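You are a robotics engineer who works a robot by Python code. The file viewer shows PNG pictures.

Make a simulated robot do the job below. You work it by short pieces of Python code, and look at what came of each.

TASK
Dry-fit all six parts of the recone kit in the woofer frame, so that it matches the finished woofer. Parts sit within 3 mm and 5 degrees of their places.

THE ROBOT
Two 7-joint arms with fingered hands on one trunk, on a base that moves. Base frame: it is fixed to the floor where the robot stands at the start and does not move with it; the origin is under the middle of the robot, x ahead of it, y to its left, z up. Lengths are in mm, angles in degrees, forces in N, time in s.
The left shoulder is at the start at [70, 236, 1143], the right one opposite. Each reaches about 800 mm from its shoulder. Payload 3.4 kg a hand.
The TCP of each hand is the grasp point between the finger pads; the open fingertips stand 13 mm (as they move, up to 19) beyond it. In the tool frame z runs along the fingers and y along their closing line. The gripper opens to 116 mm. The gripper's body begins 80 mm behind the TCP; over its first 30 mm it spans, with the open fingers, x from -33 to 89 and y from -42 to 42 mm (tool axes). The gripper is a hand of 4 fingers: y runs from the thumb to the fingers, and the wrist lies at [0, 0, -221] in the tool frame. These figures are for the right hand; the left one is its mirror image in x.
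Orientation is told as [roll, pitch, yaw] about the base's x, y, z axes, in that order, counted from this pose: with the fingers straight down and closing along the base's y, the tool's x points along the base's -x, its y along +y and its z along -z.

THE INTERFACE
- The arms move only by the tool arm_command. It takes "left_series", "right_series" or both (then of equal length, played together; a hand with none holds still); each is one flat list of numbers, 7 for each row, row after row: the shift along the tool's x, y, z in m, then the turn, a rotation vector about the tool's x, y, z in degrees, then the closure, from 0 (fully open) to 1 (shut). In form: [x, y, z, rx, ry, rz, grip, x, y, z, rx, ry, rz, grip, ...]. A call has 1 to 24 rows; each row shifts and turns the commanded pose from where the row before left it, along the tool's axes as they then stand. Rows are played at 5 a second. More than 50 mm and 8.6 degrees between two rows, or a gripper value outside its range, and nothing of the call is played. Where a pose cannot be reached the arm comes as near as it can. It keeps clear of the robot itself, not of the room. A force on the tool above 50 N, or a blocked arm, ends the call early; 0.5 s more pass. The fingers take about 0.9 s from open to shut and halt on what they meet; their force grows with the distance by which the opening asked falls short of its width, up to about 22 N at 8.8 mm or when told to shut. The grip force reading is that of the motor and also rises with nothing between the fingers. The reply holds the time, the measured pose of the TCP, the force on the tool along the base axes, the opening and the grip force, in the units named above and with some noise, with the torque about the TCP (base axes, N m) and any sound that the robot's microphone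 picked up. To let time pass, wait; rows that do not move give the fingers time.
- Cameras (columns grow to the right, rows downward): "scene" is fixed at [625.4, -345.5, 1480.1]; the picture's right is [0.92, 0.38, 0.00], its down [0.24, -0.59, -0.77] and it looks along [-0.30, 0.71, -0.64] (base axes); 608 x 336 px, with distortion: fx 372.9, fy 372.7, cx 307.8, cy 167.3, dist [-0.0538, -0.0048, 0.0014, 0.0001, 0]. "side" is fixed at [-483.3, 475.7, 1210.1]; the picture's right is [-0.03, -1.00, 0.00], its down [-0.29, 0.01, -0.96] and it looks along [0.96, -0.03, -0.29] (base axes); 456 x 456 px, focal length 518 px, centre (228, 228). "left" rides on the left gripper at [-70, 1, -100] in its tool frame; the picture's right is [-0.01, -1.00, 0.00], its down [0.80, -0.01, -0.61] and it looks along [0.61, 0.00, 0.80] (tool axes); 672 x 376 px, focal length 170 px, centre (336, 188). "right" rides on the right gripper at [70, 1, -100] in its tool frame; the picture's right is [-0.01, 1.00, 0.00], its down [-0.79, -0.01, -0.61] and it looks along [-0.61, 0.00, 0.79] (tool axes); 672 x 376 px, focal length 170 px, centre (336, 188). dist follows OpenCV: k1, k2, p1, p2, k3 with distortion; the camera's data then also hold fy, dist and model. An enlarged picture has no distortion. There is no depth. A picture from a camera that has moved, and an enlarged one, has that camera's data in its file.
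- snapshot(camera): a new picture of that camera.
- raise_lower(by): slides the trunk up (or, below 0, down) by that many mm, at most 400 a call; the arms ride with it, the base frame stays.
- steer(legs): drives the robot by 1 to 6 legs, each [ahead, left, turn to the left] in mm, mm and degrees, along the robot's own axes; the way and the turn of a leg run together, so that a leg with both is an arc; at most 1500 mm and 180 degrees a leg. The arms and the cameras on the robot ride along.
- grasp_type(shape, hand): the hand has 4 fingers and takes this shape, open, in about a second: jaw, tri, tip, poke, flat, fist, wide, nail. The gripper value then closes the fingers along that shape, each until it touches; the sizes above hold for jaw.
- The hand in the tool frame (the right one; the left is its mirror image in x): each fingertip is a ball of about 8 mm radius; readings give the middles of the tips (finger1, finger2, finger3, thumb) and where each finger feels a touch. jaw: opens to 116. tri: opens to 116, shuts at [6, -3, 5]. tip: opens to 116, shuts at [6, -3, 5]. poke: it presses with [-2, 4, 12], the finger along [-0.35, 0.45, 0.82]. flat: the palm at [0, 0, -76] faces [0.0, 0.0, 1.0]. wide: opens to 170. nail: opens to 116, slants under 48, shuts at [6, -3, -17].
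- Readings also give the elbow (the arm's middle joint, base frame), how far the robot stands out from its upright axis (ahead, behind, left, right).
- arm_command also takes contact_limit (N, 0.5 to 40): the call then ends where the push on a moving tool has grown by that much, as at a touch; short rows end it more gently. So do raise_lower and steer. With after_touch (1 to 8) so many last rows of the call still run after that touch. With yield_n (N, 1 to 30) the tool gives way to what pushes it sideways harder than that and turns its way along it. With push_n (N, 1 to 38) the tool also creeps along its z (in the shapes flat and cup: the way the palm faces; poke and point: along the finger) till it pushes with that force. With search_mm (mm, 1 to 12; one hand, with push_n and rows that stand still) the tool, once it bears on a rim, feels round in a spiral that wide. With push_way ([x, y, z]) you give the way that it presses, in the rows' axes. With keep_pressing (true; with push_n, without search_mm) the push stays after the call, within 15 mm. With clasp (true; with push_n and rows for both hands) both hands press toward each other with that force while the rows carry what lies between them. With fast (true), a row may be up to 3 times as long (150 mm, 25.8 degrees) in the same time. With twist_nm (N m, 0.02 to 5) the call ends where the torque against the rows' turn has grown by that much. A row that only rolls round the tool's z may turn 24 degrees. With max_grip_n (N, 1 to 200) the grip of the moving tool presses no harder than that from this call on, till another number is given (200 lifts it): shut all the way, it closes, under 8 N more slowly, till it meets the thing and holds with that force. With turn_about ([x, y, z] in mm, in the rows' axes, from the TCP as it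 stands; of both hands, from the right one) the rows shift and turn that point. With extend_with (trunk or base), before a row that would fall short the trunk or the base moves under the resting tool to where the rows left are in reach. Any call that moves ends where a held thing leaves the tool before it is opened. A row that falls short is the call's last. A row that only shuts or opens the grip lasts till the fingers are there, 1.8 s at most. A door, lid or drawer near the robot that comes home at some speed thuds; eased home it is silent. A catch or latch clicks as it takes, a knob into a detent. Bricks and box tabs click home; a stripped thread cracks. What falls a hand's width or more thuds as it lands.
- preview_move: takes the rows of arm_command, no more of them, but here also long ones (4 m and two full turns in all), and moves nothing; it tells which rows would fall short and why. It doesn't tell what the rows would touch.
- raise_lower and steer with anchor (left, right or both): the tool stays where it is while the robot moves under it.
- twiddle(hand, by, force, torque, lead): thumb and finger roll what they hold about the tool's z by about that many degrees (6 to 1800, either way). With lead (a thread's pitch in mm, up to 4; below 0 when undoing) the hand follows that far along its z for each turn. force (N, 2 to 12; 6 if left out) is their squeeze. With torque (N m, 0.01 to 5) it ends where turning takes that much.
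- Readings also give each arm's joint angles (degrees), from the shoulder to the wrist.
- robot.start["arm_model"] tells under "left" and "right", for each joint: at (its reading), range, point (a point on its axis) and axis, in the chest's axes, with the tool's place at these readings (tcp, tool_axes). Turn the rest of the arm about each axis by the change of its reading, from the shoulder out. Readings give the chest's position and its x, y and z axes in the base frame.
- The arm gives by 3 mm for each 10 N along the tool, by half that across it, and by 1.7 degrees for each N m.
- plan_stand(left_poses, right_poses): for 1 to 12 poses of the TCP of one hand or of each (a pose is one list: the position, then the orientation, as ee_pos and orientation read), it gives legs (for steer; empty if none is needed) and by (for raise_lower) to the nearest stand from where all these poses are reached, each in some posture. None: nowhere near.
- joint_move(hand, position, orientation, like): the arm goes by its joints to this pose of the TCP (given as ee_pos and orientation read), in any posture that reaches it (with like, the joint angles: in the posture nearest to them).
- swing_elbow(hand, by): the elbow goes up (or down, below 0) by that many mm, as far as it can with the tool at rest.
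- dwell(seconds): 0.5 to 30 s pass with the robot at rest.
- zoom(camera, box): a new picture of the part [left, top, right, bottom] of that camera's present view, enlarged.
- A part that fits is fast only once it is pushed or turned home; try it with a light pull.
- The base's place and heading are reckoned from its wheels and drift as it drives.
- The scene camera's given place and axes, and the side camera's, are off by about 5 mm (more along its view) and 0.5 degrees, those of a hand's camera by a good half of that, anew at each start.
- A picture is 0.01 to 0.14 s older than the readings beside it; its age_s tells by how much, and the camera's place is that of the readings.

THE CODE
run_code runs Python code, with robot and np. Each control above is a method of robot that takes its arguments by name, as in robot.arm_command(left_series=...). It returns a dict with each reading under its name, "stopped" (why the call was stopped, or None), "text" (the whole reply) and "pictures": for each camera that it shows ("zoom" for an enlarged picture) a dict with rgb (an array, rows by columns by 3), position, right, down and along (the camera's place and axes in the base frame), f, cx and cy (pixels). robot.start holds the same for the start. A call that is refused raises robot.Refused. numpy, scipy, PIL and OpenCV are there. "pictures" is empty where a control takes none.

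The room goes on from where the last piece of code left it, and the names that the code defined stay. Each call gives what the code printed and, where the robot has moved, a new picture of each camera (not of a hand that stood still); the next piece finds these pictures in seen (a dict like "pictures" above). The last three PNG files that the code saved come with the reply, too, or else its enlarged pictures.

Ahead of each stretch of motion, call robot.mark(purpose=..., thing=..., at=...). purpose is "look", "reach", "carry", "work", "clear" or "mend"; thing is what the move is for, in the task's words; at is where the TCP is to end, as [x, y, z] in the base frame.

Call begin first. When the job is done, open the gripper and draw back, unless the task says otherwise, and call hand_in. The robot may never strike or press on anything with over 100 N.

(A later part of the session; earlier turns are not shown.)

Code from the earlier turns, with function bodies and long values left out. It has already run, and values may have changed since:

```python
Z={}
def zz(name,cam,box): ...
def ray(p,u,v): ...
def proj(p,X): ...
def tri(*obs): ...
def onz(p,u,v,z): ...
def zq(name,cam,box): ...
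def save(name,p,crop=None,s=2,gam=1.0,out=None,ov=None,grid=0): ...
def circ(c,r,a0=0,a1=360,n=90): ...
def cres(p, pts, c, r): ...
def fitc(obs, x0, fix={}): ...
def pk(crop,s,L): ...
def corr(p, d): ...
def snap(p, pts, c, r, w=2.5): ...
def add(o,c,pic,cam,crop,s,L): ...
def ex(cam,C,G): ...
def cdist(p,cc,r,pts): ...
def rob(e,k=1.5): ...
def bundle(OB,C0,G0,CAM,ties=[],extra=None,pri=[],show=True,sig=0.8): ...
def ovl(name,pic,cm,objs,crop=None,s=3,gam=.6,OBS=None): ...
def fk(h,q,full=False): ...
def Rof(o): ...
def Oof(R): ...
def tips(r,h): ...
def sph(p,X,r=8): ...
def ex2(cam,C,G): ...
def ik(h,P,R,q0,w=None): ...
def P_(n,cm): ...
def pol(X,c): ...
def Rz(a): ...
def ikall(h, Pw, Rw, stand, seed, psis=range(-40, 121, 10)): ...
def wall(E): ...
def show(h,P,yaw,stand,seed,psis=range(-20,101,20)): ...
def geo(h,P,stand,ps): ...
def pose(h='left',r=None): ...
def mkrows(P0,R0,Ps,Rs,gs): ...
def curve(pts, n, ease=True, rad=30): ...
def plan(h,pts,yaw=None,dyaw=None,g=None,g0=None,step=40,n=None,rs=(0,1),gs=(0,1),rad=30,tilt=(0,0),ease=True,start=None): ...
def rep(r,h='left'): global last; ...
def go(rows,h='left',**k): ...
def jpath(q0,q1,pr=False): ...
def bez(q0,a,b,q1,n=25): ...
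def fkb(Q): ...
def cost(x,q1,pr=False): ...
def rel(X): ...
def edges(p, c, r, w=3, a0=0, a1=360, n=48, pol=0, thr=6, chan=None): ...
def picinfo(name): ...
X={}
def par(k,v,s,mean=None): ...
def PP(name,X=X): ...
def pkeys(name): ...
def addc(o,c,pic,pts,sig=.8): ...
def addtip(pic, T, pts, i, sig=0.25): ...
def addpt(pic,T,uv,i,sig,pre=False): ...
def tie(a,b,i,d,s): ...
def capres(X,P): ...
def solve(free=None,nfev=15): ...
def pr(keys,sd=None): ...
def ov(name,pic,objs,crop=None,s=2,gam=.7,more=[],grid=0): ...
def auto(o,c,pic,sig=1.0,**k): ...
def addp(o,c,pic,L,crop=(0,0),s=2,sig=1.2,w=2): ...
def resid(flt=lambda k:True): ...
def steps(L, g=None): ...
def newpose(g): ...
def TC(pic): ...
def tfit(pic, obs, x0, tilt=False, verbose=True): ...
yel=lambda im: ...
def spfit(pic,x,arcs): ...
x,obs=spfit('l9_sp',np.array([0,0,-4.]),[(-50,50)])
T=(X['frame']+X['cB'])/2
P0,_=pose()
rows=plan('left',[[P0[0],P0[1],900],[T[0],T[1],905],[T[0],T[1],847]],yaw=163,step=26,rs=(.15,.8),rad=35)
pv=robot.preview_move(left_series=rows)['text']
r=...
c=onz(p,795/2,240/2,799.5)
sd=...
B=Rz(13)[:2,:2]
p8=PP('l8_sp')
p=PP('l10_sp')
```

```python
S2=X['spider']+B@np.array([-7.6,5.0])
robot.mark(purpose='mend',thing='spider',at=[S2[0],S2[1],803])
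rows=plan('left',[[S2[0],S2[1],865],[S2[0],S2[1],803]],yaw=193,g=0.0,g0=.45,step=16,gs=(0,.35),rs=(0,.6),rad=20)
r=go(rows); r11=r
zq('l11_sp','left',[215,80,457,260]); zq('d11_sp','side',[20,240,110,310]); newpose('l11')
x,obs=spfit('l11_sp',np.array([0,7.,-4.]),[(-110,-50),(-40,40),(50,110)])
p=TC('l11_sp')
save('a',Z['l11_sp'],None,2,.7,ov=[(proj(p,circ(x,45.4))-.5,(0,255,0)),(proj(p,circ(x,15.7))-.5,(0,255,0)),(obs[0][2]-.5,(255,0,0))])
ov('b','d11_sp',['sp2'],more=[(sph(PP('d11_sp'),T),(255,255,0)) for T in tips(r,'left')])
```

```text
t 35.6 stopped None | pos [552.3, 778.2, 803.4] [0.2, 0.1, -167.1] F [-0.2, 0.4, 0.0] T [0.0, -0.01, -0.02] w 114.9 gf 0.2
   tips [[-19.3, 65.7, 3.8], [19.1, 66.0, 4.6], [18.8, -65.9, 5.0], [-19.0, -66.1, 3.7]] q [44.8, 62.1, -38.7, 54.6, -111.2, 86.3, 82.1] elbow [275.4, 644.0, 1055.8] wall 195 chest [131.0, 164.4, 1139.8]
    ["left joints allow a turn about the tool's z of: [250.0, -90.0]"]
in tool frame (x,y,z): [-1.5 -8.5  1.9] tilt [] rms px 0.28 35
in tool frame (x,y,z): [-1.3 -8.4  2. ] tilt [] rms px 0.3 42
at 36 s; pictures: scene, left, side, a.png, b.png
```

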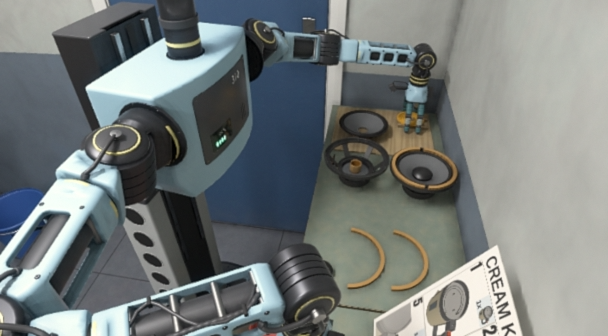

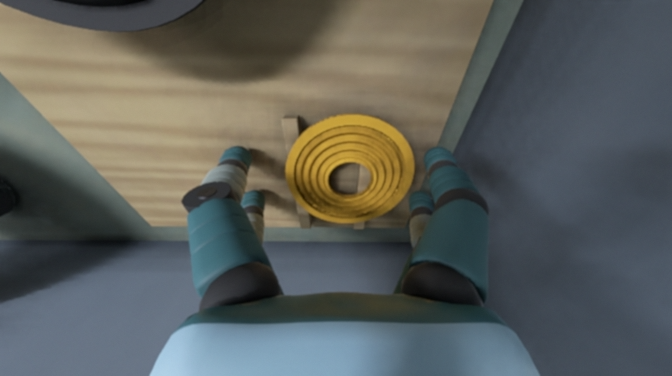

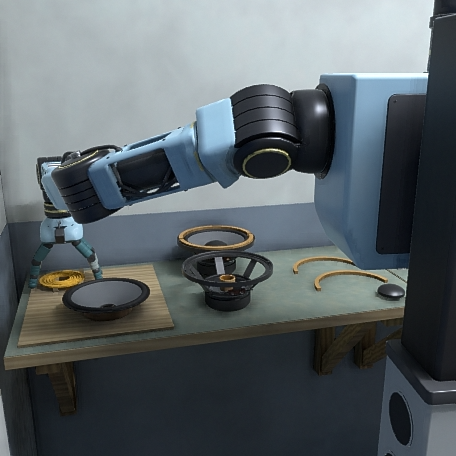

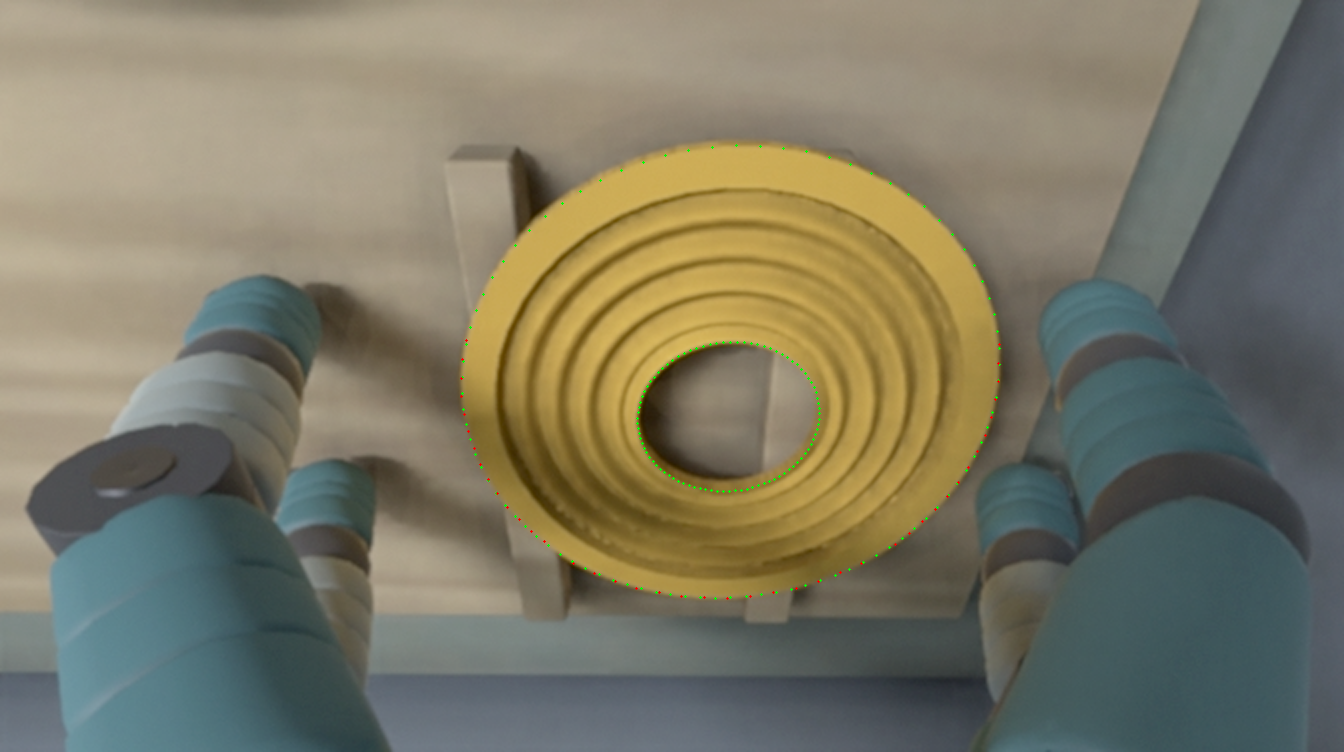

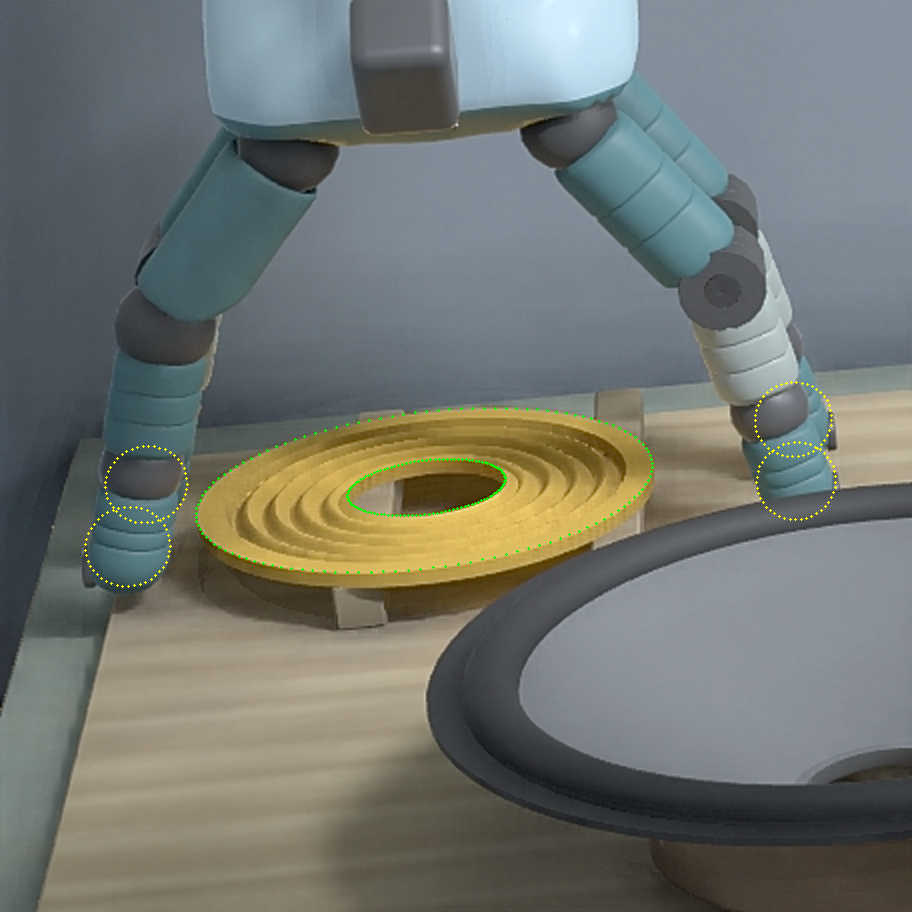

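```python
rows=[-.0008,0,0,0,0,0,0.15]+[0,0,0,0,0,0,0.4]
r=go(rows,max_grip_n=3); r12=r
zq('l12_sp','left',[215,80,457,260]); zq('d12_sp','side',[20,240,110,310]); newpose('l12')
def spfit2(pic,x,tilt=False):
    p=TC(pic); x=np.array(x,float)
    for w in(6,2.5):
        E=lambda dz,r,arcs,pol:np.concatenate([edges(p,x[:3]+[0,0,dz],r,w=w,a0=a,a1=b,n=n,pol=pol,chan=yel,thr=15) for a,b,n in arcs])
        obs=[(0,45.4,E(0,45.4,[(-50,50,16),(-96,-80,4),(80,96,4),(-140,-125,4),(125,140,4)],-1)),(-3,45.4,E(-3,45.4,[(165,195,6)],-1))]
        if w<3: obs.append((0,15.7,E(0,15.7,[(130,230,12)],1)))
        x=tfit(pic,obs,x[:3],tilt=tilt and w<3,verbose=w<3)
    save('a',Z[pic],None,2,.7,ov=[(proj(p,circ(x,45.4))-.5,(0,255,0)),(proj(p,circ(x,15.7))-.5,(0,255,0))]+[(o[2]-.5,(255,0,0)) for o in obs])
    return x,obs
x,obs=spfit2('l12_sp',[0,0,-2.])
ov('b','d12_sp',[])
```

```text
t 37.4 stopped None | pos [551.5, 779.6, 801.1] [0.2, 0.1, -167.1] F [0.0, 0.2, -0.5] T [-0.01, 0.01, -0.01] w 77.9 gf 3.6
   tips [[-18.6, 47.2, 4.8], [19.4, 50.0, 5.3], [18.4, -48.4, 5.0], [-18.7, -46.7, 4.3]] q [44.6, 62.3, -38.6, 54.9, -111.1, 86.3, 82.2] elbow [275.2, 647.7, 1052.6] wall 191 chest [131.0, 164.4, 1139.8]
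    ['left_touch: [[-16.1, 41.0, 4.6], [15.4, 42.8, 5.1], [15.8, -43.7, 4.5], [-17.2, -39.3, 3.6]]', "left joints allow a turn about the tool's z of: [250.0, -90.0]"]
in tool frame (x,y,z): [2.4 0.4 2. ] tilt [] rms px 0.39 47
at 37 s; pictures: scene, left, side, a.png, b.png
```

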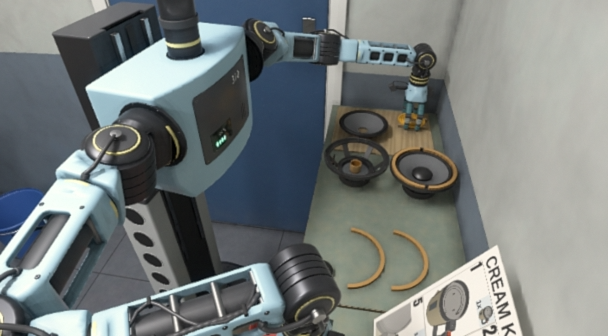

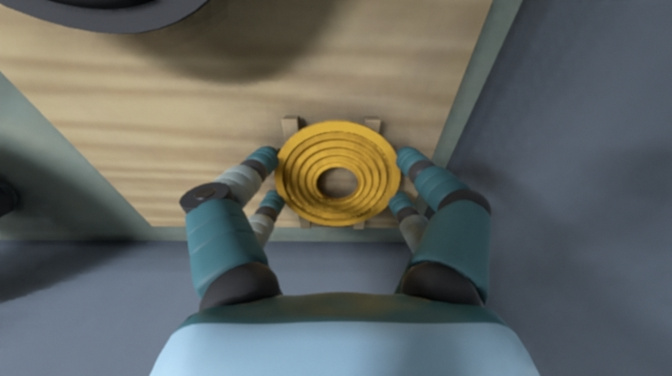

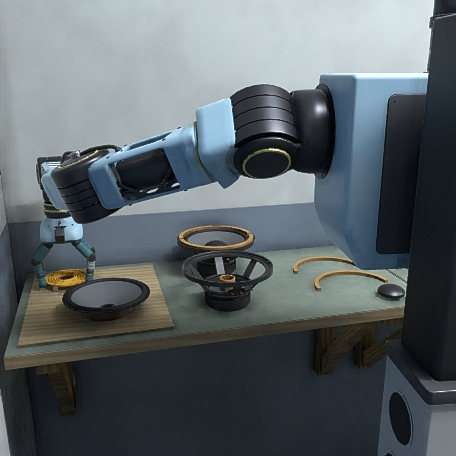

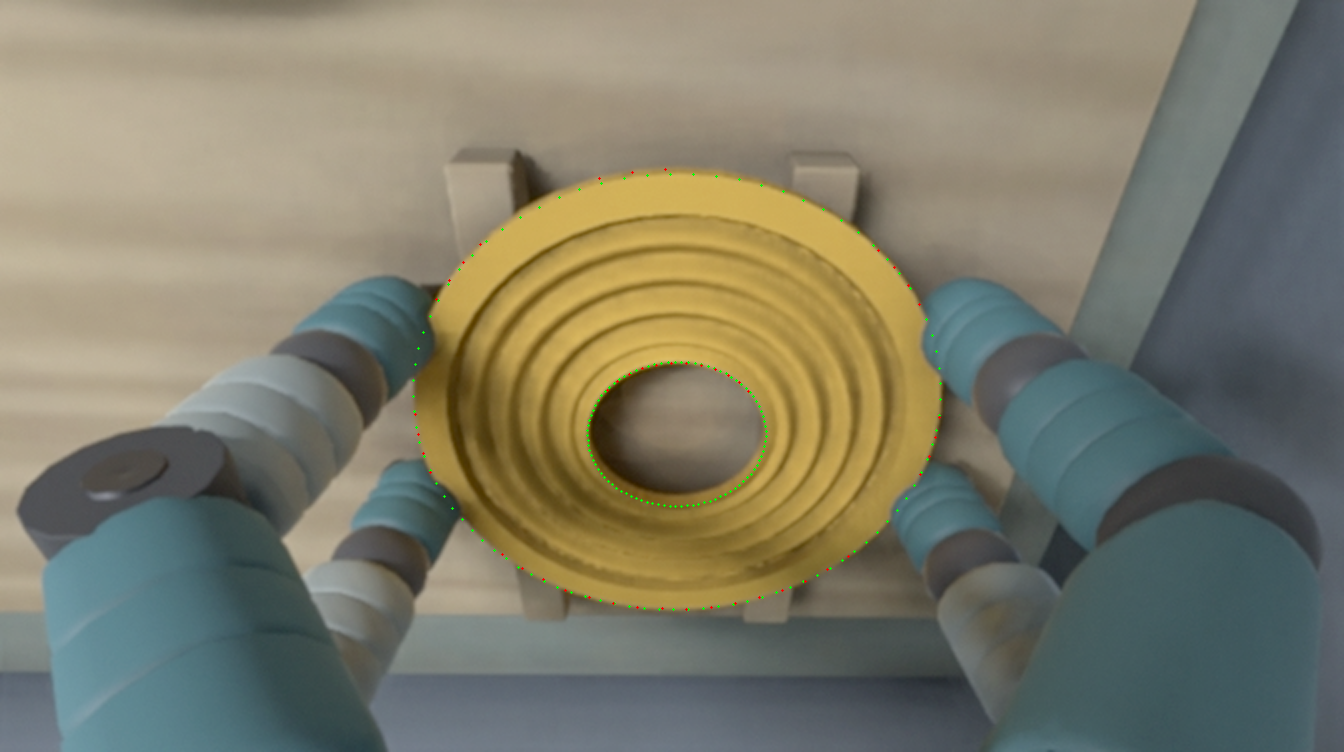

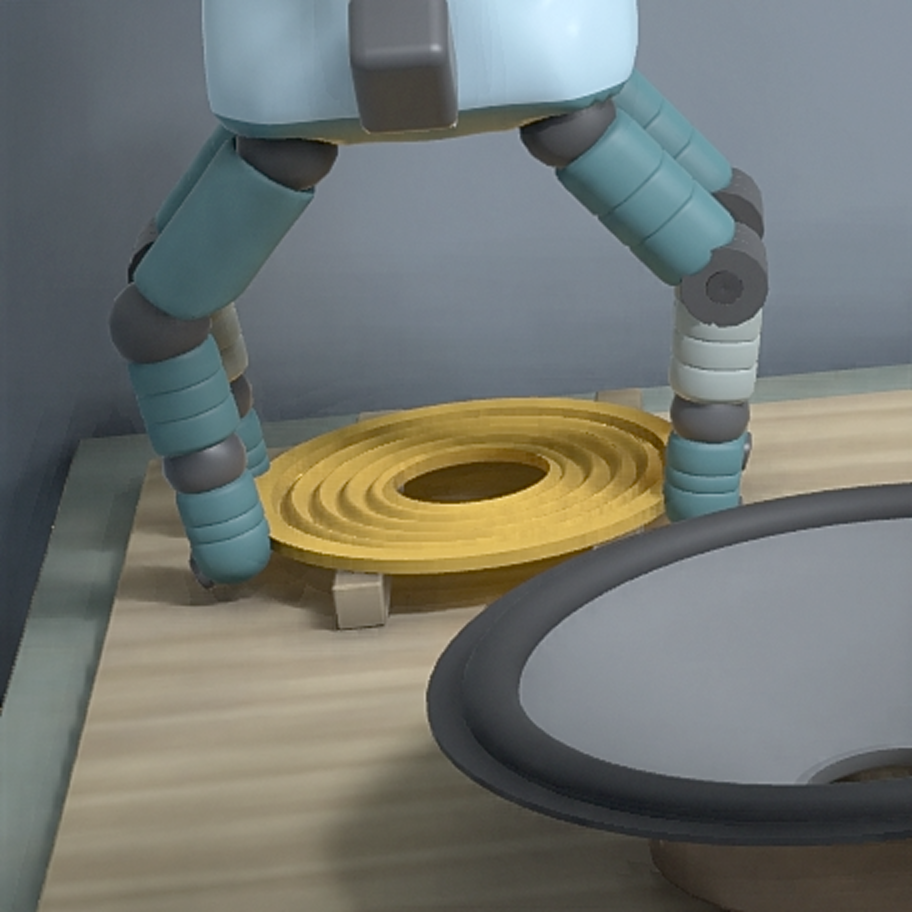

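```python
robot.mark(purpose='carry',thing='spider',at=[T[0],T[1],835])
r=go(steps([[0,0,4],[0,0,4],[0,0,4]]))
zq('l13_sp','left',[215,80,457,260]); x,obs=spfit2('l13_sp',x[:3],tilt=True)
import time
time.sleep(1.0)
rr_=robot.zoom(camera='left',box=[215,80,457,260]); print(rr_['text'][:200]); Z['l13_b']=rr_['pictures']['zoom']; x,obs=spfit2('l13_b',x[:3],tilt=True)
```

```text
t 38.4 stopped None | pos [550.9, 778.2, 813.5] [0.2, 0.1, -167.1] F [0.2, 0.2, 0.9] T [0.0, 0.01, -0.01] w 77.8 gf 2.7
   tips [[-18.6, 47.2, 4.8], [19.4, 50.0, 5.3], [18.4, -48.4, 5.0], [-18.7, -46.7, 4.3]] q [45.4, 63.2, -38.4, 56.1, -110.9, 87.8, 82.7] elbow [273.8, 653.1, 1058.4] wall 185 chest [130.9, 164.3, 1139.8]
    ['left_touch: [[-15.8, 41.5, 4.4], [16.4, 43.9, 5.1], [15.8, -43.3, 3.9], [-17.0, -40.5, 4.0]]', "left joints allow a turn about the tool's z of: [250.0, -90.0]"]
in tool frame (x,y,z): [2.4 0.6 1.9] tilt [0.5 0.6] rms px 0.35 50
2.09 times; it has an f, cx and cy of its own
in tool frame (x,y,z): [2.4 0.6 1.9] tilt [0.5 0.6] rms px 0.34 50
at 38 s; pictures: scene, left, side, a.png
```

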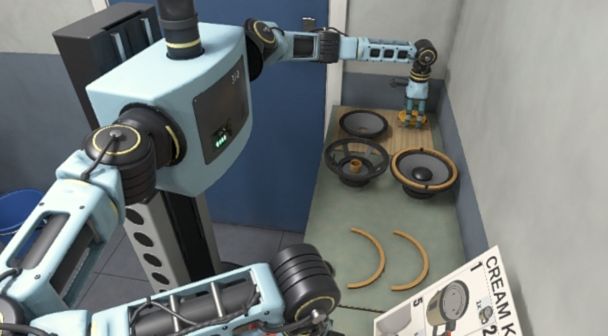

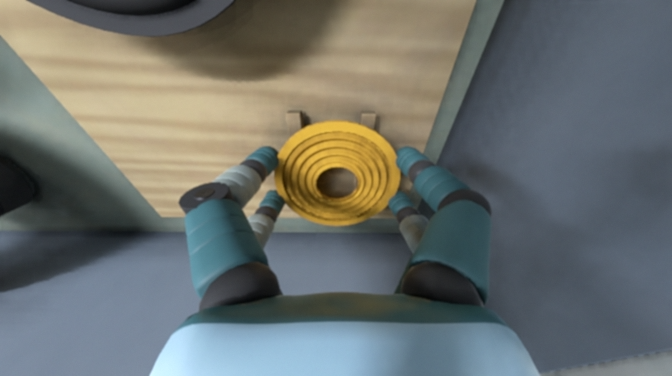

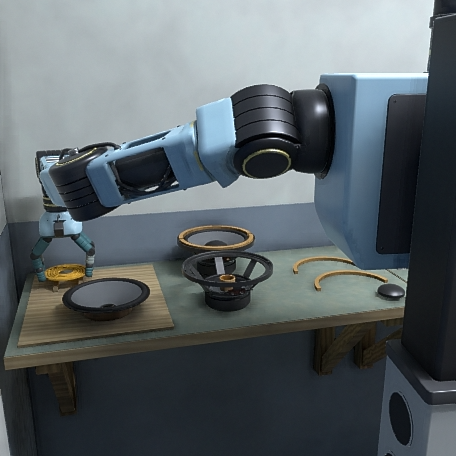

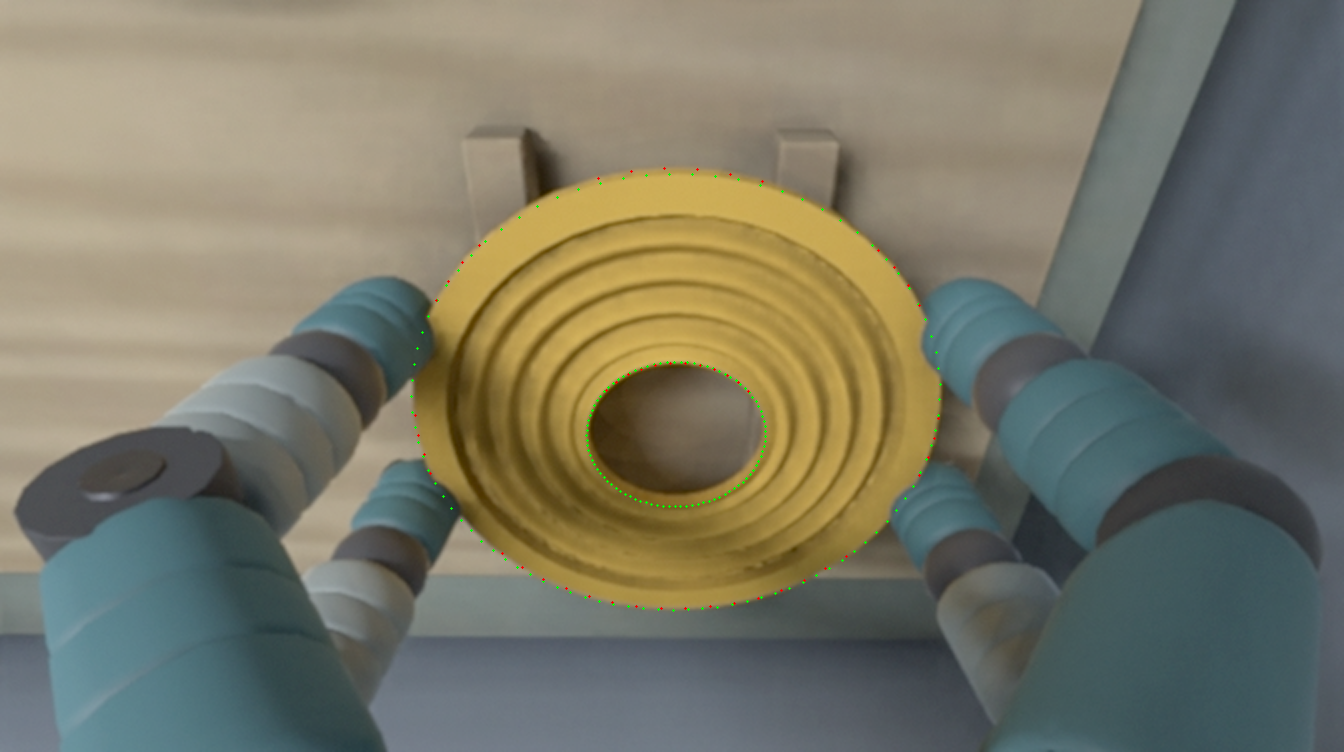

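```python
Tt=np.r_[T,0]-Rof([0,0,163])@[2.4,.6,0]
P0,_=pose()
rows=plan('left',[[P0[0],P0[1],892],[Tt[0],Tt[1],896],[Tt[0],Tt[1],843.5]],yaw=163,step=24,rs=(.15,.8),rad=30)
pv=robot.preview_move(left_series=rows)['text']; print(len(rows)//7,pv)
if pv.startswith('every'):
    r=go(rows); r14=r
    zq('l14_sp','left',[215,80,457,260]); zq('l14_hole','left',[296,150,376,210]); zq('l14_frame','left',[170,0,502,220]); zq('d14_sp','side',[190,240,266,316]); zq('s14_sp','scene',[335,145,375,185]); newpose('l14')
    x,obs=spfit2('l14_sp',x[:3],tilt=True)
    ov('a','l14_sp',['cB']); ov('b','d14_sp',['cB']); ov('c','s14_sp',['cB'])
```

```text
21 every row is in reach
left fingertips at the last pose, as now bent (base frame): [[420.0, 401.0, 838.0], [456.0, 388.0, 837.0], [484.0, 481.0, 838.0], [447.0, 490.0, 839.0]]
t 43.0 stopped None | pos [450.6, 441.1, 842.9] [-0.5, -0.1, 163.4] F [0.6, 1.2, -0.3] T [-0.01, -0.03, 0.01] w 77.9 gf 2.8
   tips [[-18.6, 47.2, 4.8], [19.4, 50.0, 5.3], [18.4, -48.4, 5.0], [-18.7, -46.7, 4.3]] q [31.5, 68.6, -44.2, 133.3, -110.9, 95.1, 124.3] elbow [239.5, 659.0, 1048.6] wall 172 chest [131.4, 162.7, 1140.2]
    ['left_touch: [[-16.7, 40.2, 4.1], [16.2, 43.5, 4.7], [15.4, -44.0, 5.3], [-16.6, -40.2, 3.6]]', "left joints allow a turn about the tool's z of: [290.0, -60.0]"]
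in tool frame (x,y,z): [2.7 0.5 1.7] tilt [0.2 0.9] rms px 0.61 50
at 43 s; pictures: scene, left, side, a.png, b.png, c.png
```

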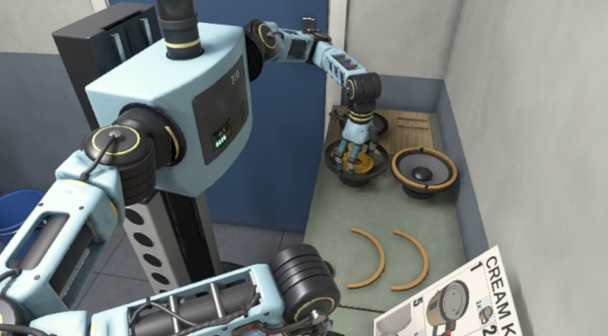

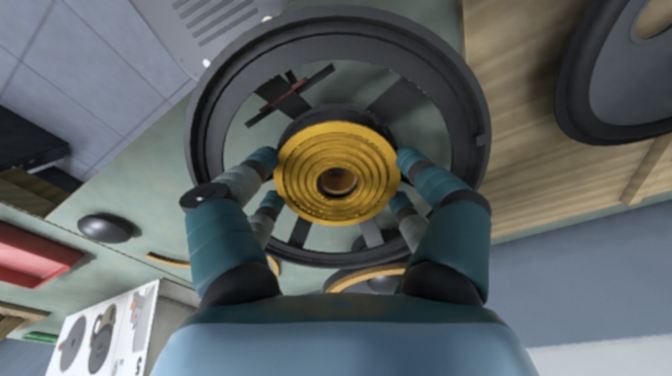

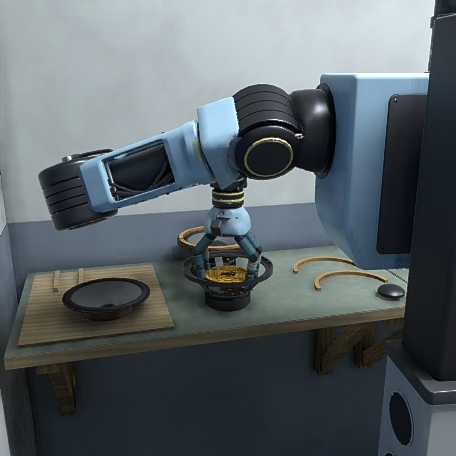

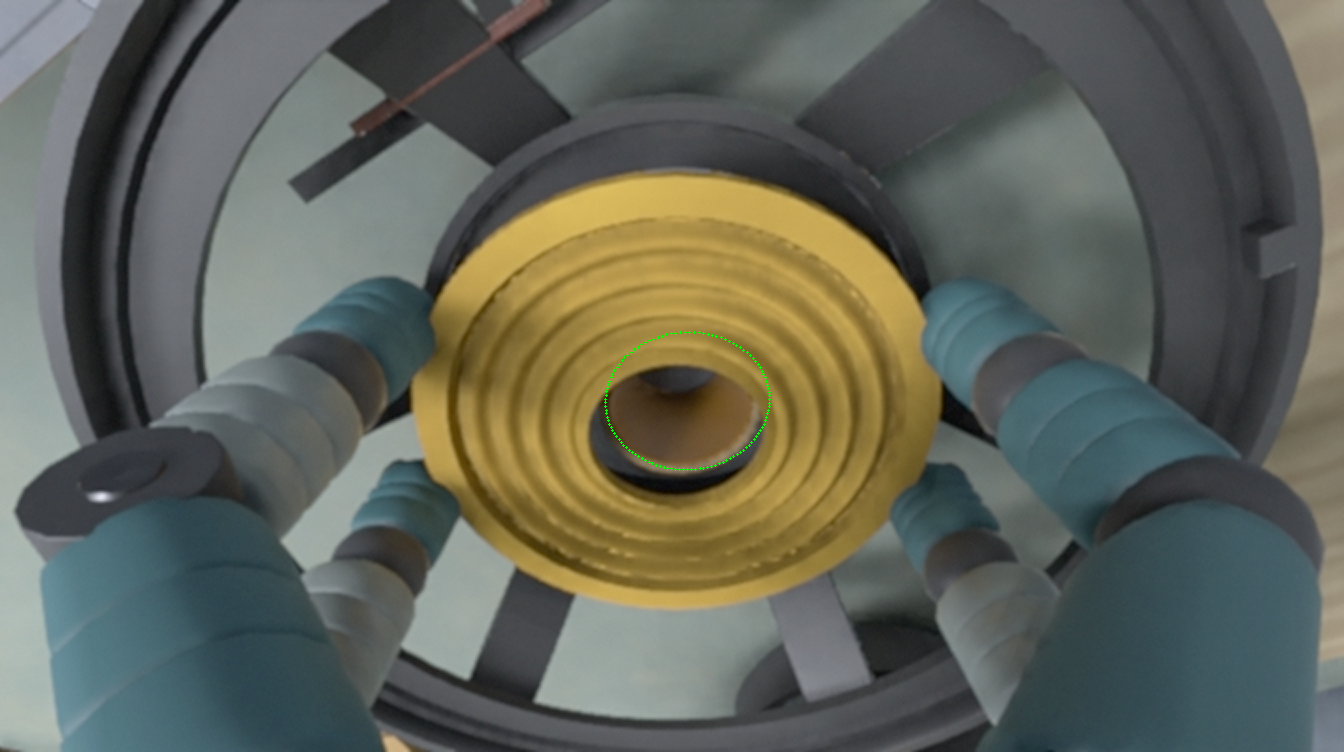

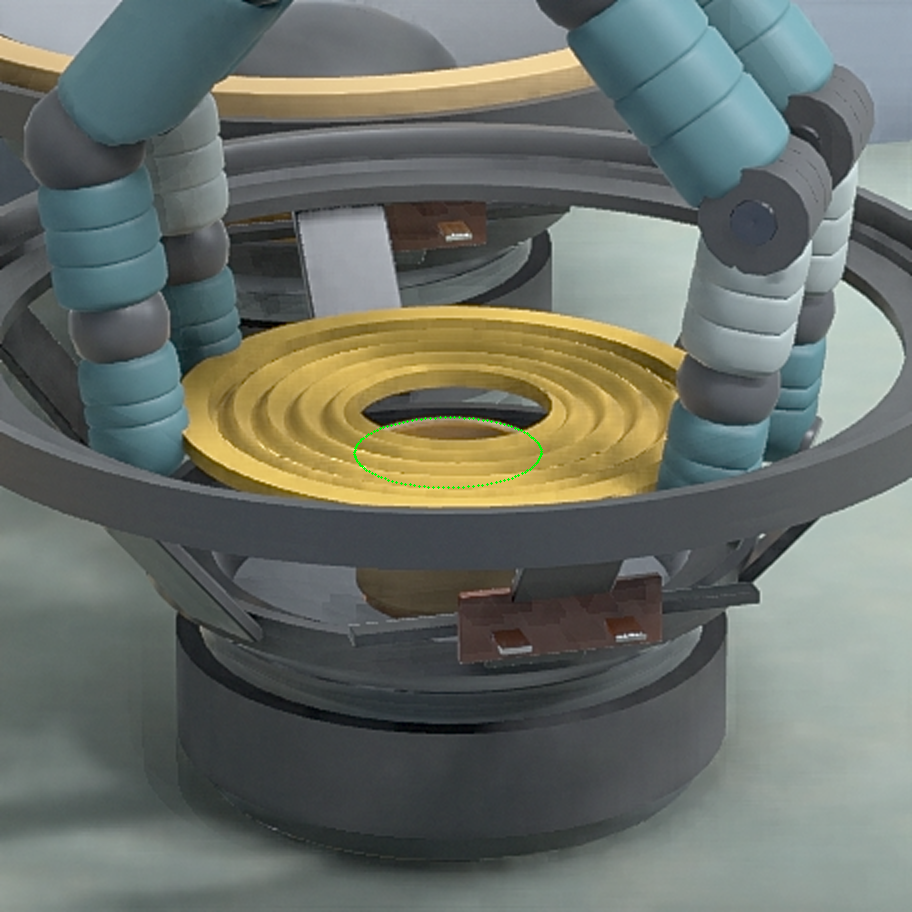

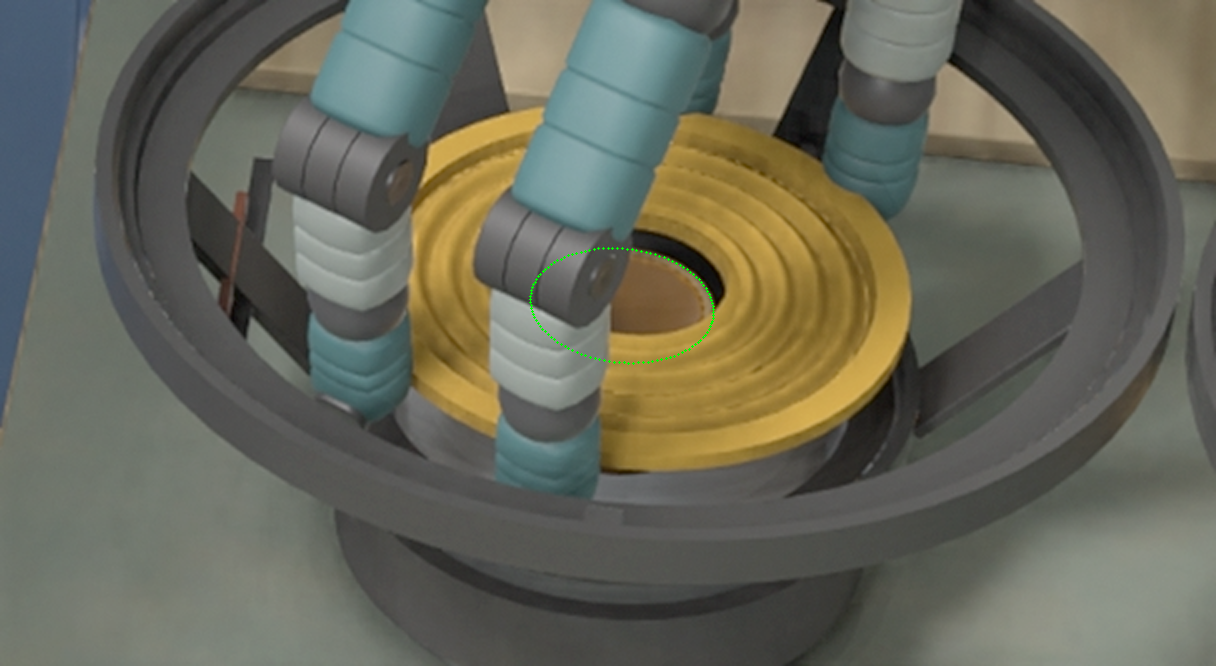

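```python
par('sp3',T,[20,20]); par(('sp3','out'),[841.2,45.4],[5,.05]); par(('sp3','hole'),[841.2,15.7],[5,.1]); par(('sp3','low'),[838.2,45.4],[5,.05]); tie(('sp3','out'),('sp3','hole'),0,0,.1); tie(('sp3','out'),('sp3','low'),0,3,.1)
addc('sp3','out','l14_sp',obs[0][2],1.0); addc('sp3','hole','l14_sp',obs[2][2],1.0)
addp('sp3','out','d14_sp',[(440,306),(300,320),(560,313),(650,335),(250,337)],w=2)
addp('sp3','out','s14_sp',[(450,140),(500,117),(720,120),(800,152),(880,215),(910,280)],w=2)
addp('sp3','low','s14_sp',[(640,470),(750,462),(850,410),(450,415)],w=2)
addp('frame','splip','l14_sp',[(680,94),(540,135),(460,205),(840,150),(900,215)],w=2)
addp('frame','rim','l14_sp',[(36,250),(60,85),(1322,250),(1290,70),(1285,420)],w=2)
save('b',Z['l14_hole'],None,2,.6,grid=20)
auto('frame','rim','l14_frame',a0=95,a1=260,n=24,w=5,sig=1.5)
addp('cB','top','l14_sp',[(680,471),(630,460),(735,458),(609,425)],w=2)
K=['sp3',('sp3','out'),('sp3','hole'),('sp3','low'),'l14']
sd=solve(K); pr(K+['frame','cB'],sd); resid(lambda k:'14' in k[3])
ov('a','l14_sp',['sp3','cB']); ov('b','l14_frame',[('frame','rim'),('frame','splip')]); ov('c','s14_sp',['sp3'])
```

```text
sp3 [454.04, 439.1] +-[0.15, 0.14]
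('sp3', 'out') [841.09, 45.41] +-[0.15, 0.05]
('sp3', 'hole') [841.18, 15.53] +-[0.18, 0.08]
('sp3', 'low') [838.06, 45.4] +-[0.17, 0.05]
l14 [1.25, -0.46, -0.1, -0.06, 0.0, -0.08] +-[0.27, 0.26, 0.11, 0.1, 0.1, 0.12]
frame [453.08, 439.92] 
cB [452.82, 440.33] 
[(('sp3', 'out', 'l14_sp'), 0.5), (('sp3', 'hole', 'l14_sp'), 0.6), (('sp3', 'out', 'd14_sp'), 1.0), (('sp3', 'out', 's14_sp'), 1.2), (('sp3', 'low', 's14_sp'), 1.6), (('frame', 'splip', 'l14_sp'), 1.0), (('frame', 'rim', 'l14_sp'), 1.0), (('frame', 'rim', 'l14_frame'), 1.9), (('cB', 'top', 'l14_sp'), 1.6)]
at 43 s; pictures: a.png, b.png, c.png
```

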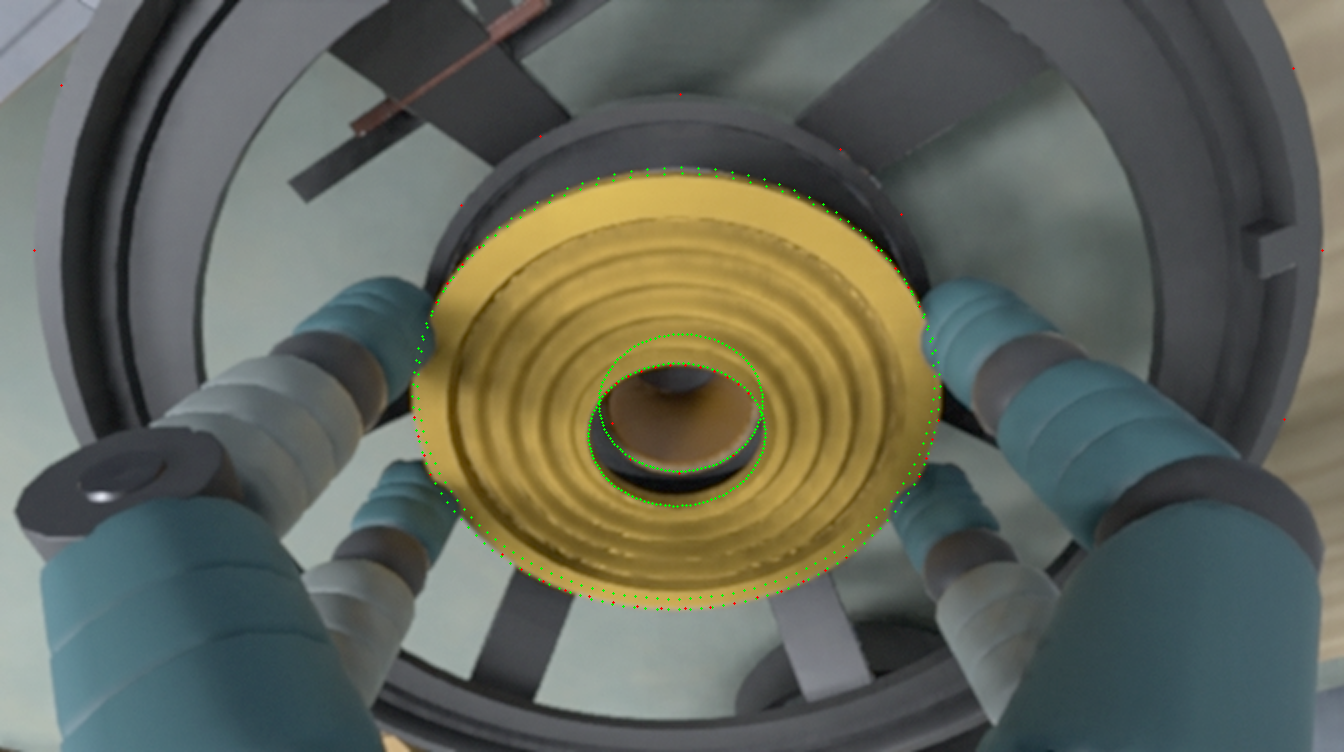

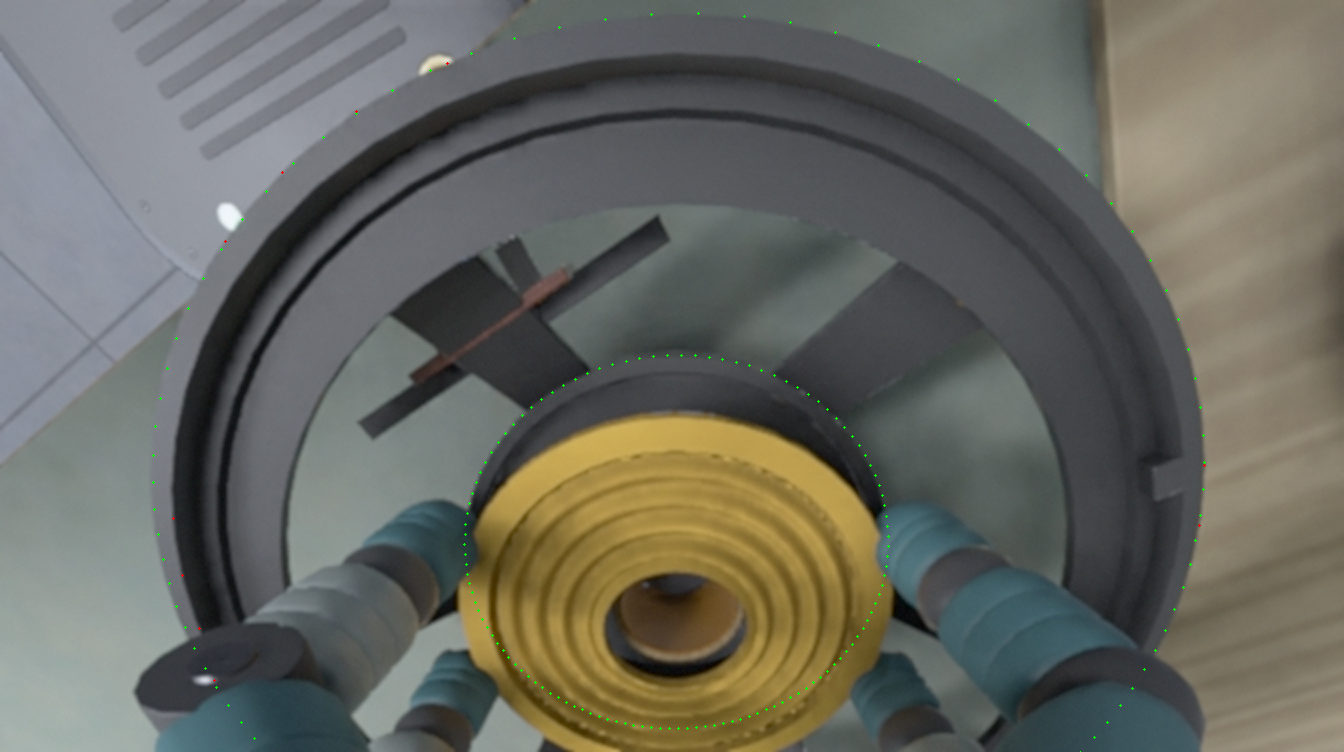

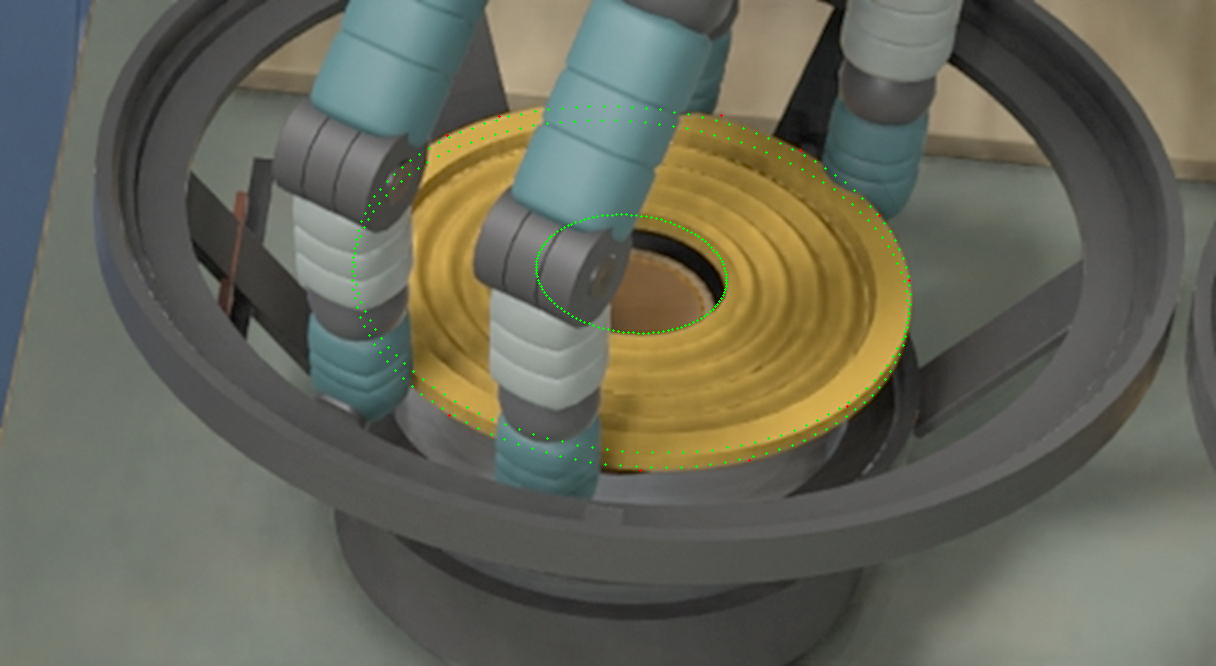

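```python
r=go(steps([[-1.15,1.1,-1.5],[0,0,-2],[0,0,-2],[0,0,-1.5],[0,0,-1.5]]),contact_limit=2); r15=r
zq('l15_sp','left',[215,80,457,260]); zq('d15_sp','side',[190,240,266,316]); zq('s15_sp','scene',[335,145,375,185]); newpose('l15')
x,obs=spfit2('l15_sp',x[:3],tilt=True)
ov('a','l15_sp',[]); ov('b','d15_sp',[]); ov('c','s15_sp',[])
```

```text
t 44.8 stopped None | pos [451.5, 442.3, 836.4] [-0.4, -0.1, 163.4] F [-1.0, 0.4, -0.8] T [-0.04, -0.01, -0.04] w 77.9 gf 3.3
   tips [[-18.6, 47.2, 4.8], [19.4, 50.0, 5.3], [18.4, -48.4, 5.0], [-18.7, -46.7, 4.3]] q [30.5, 68.8, -44.8, 132.8, -112.1, 93.7, 123.9] elbow [234.9, 656.8, 1051.2] wall 173 chest [131.4, 162.7, 1140.2]
    ['left_touch: [[-16.0, 40.8, 4.4], [17.5, 43.5, 5.9], [16.7, -42.9, 5.3], [-17.2, -40.5, 4.4]]', "left joints allow a turn about the tool's z of: [290.0, -50.0]"]
in tool frame (x,y,z): [2.6 0.6 1.7] tilt [0.3 0.8] rms px 0.56 50
at 45 s; pictures: scene, left, side, a.png, b.png, c.png
```

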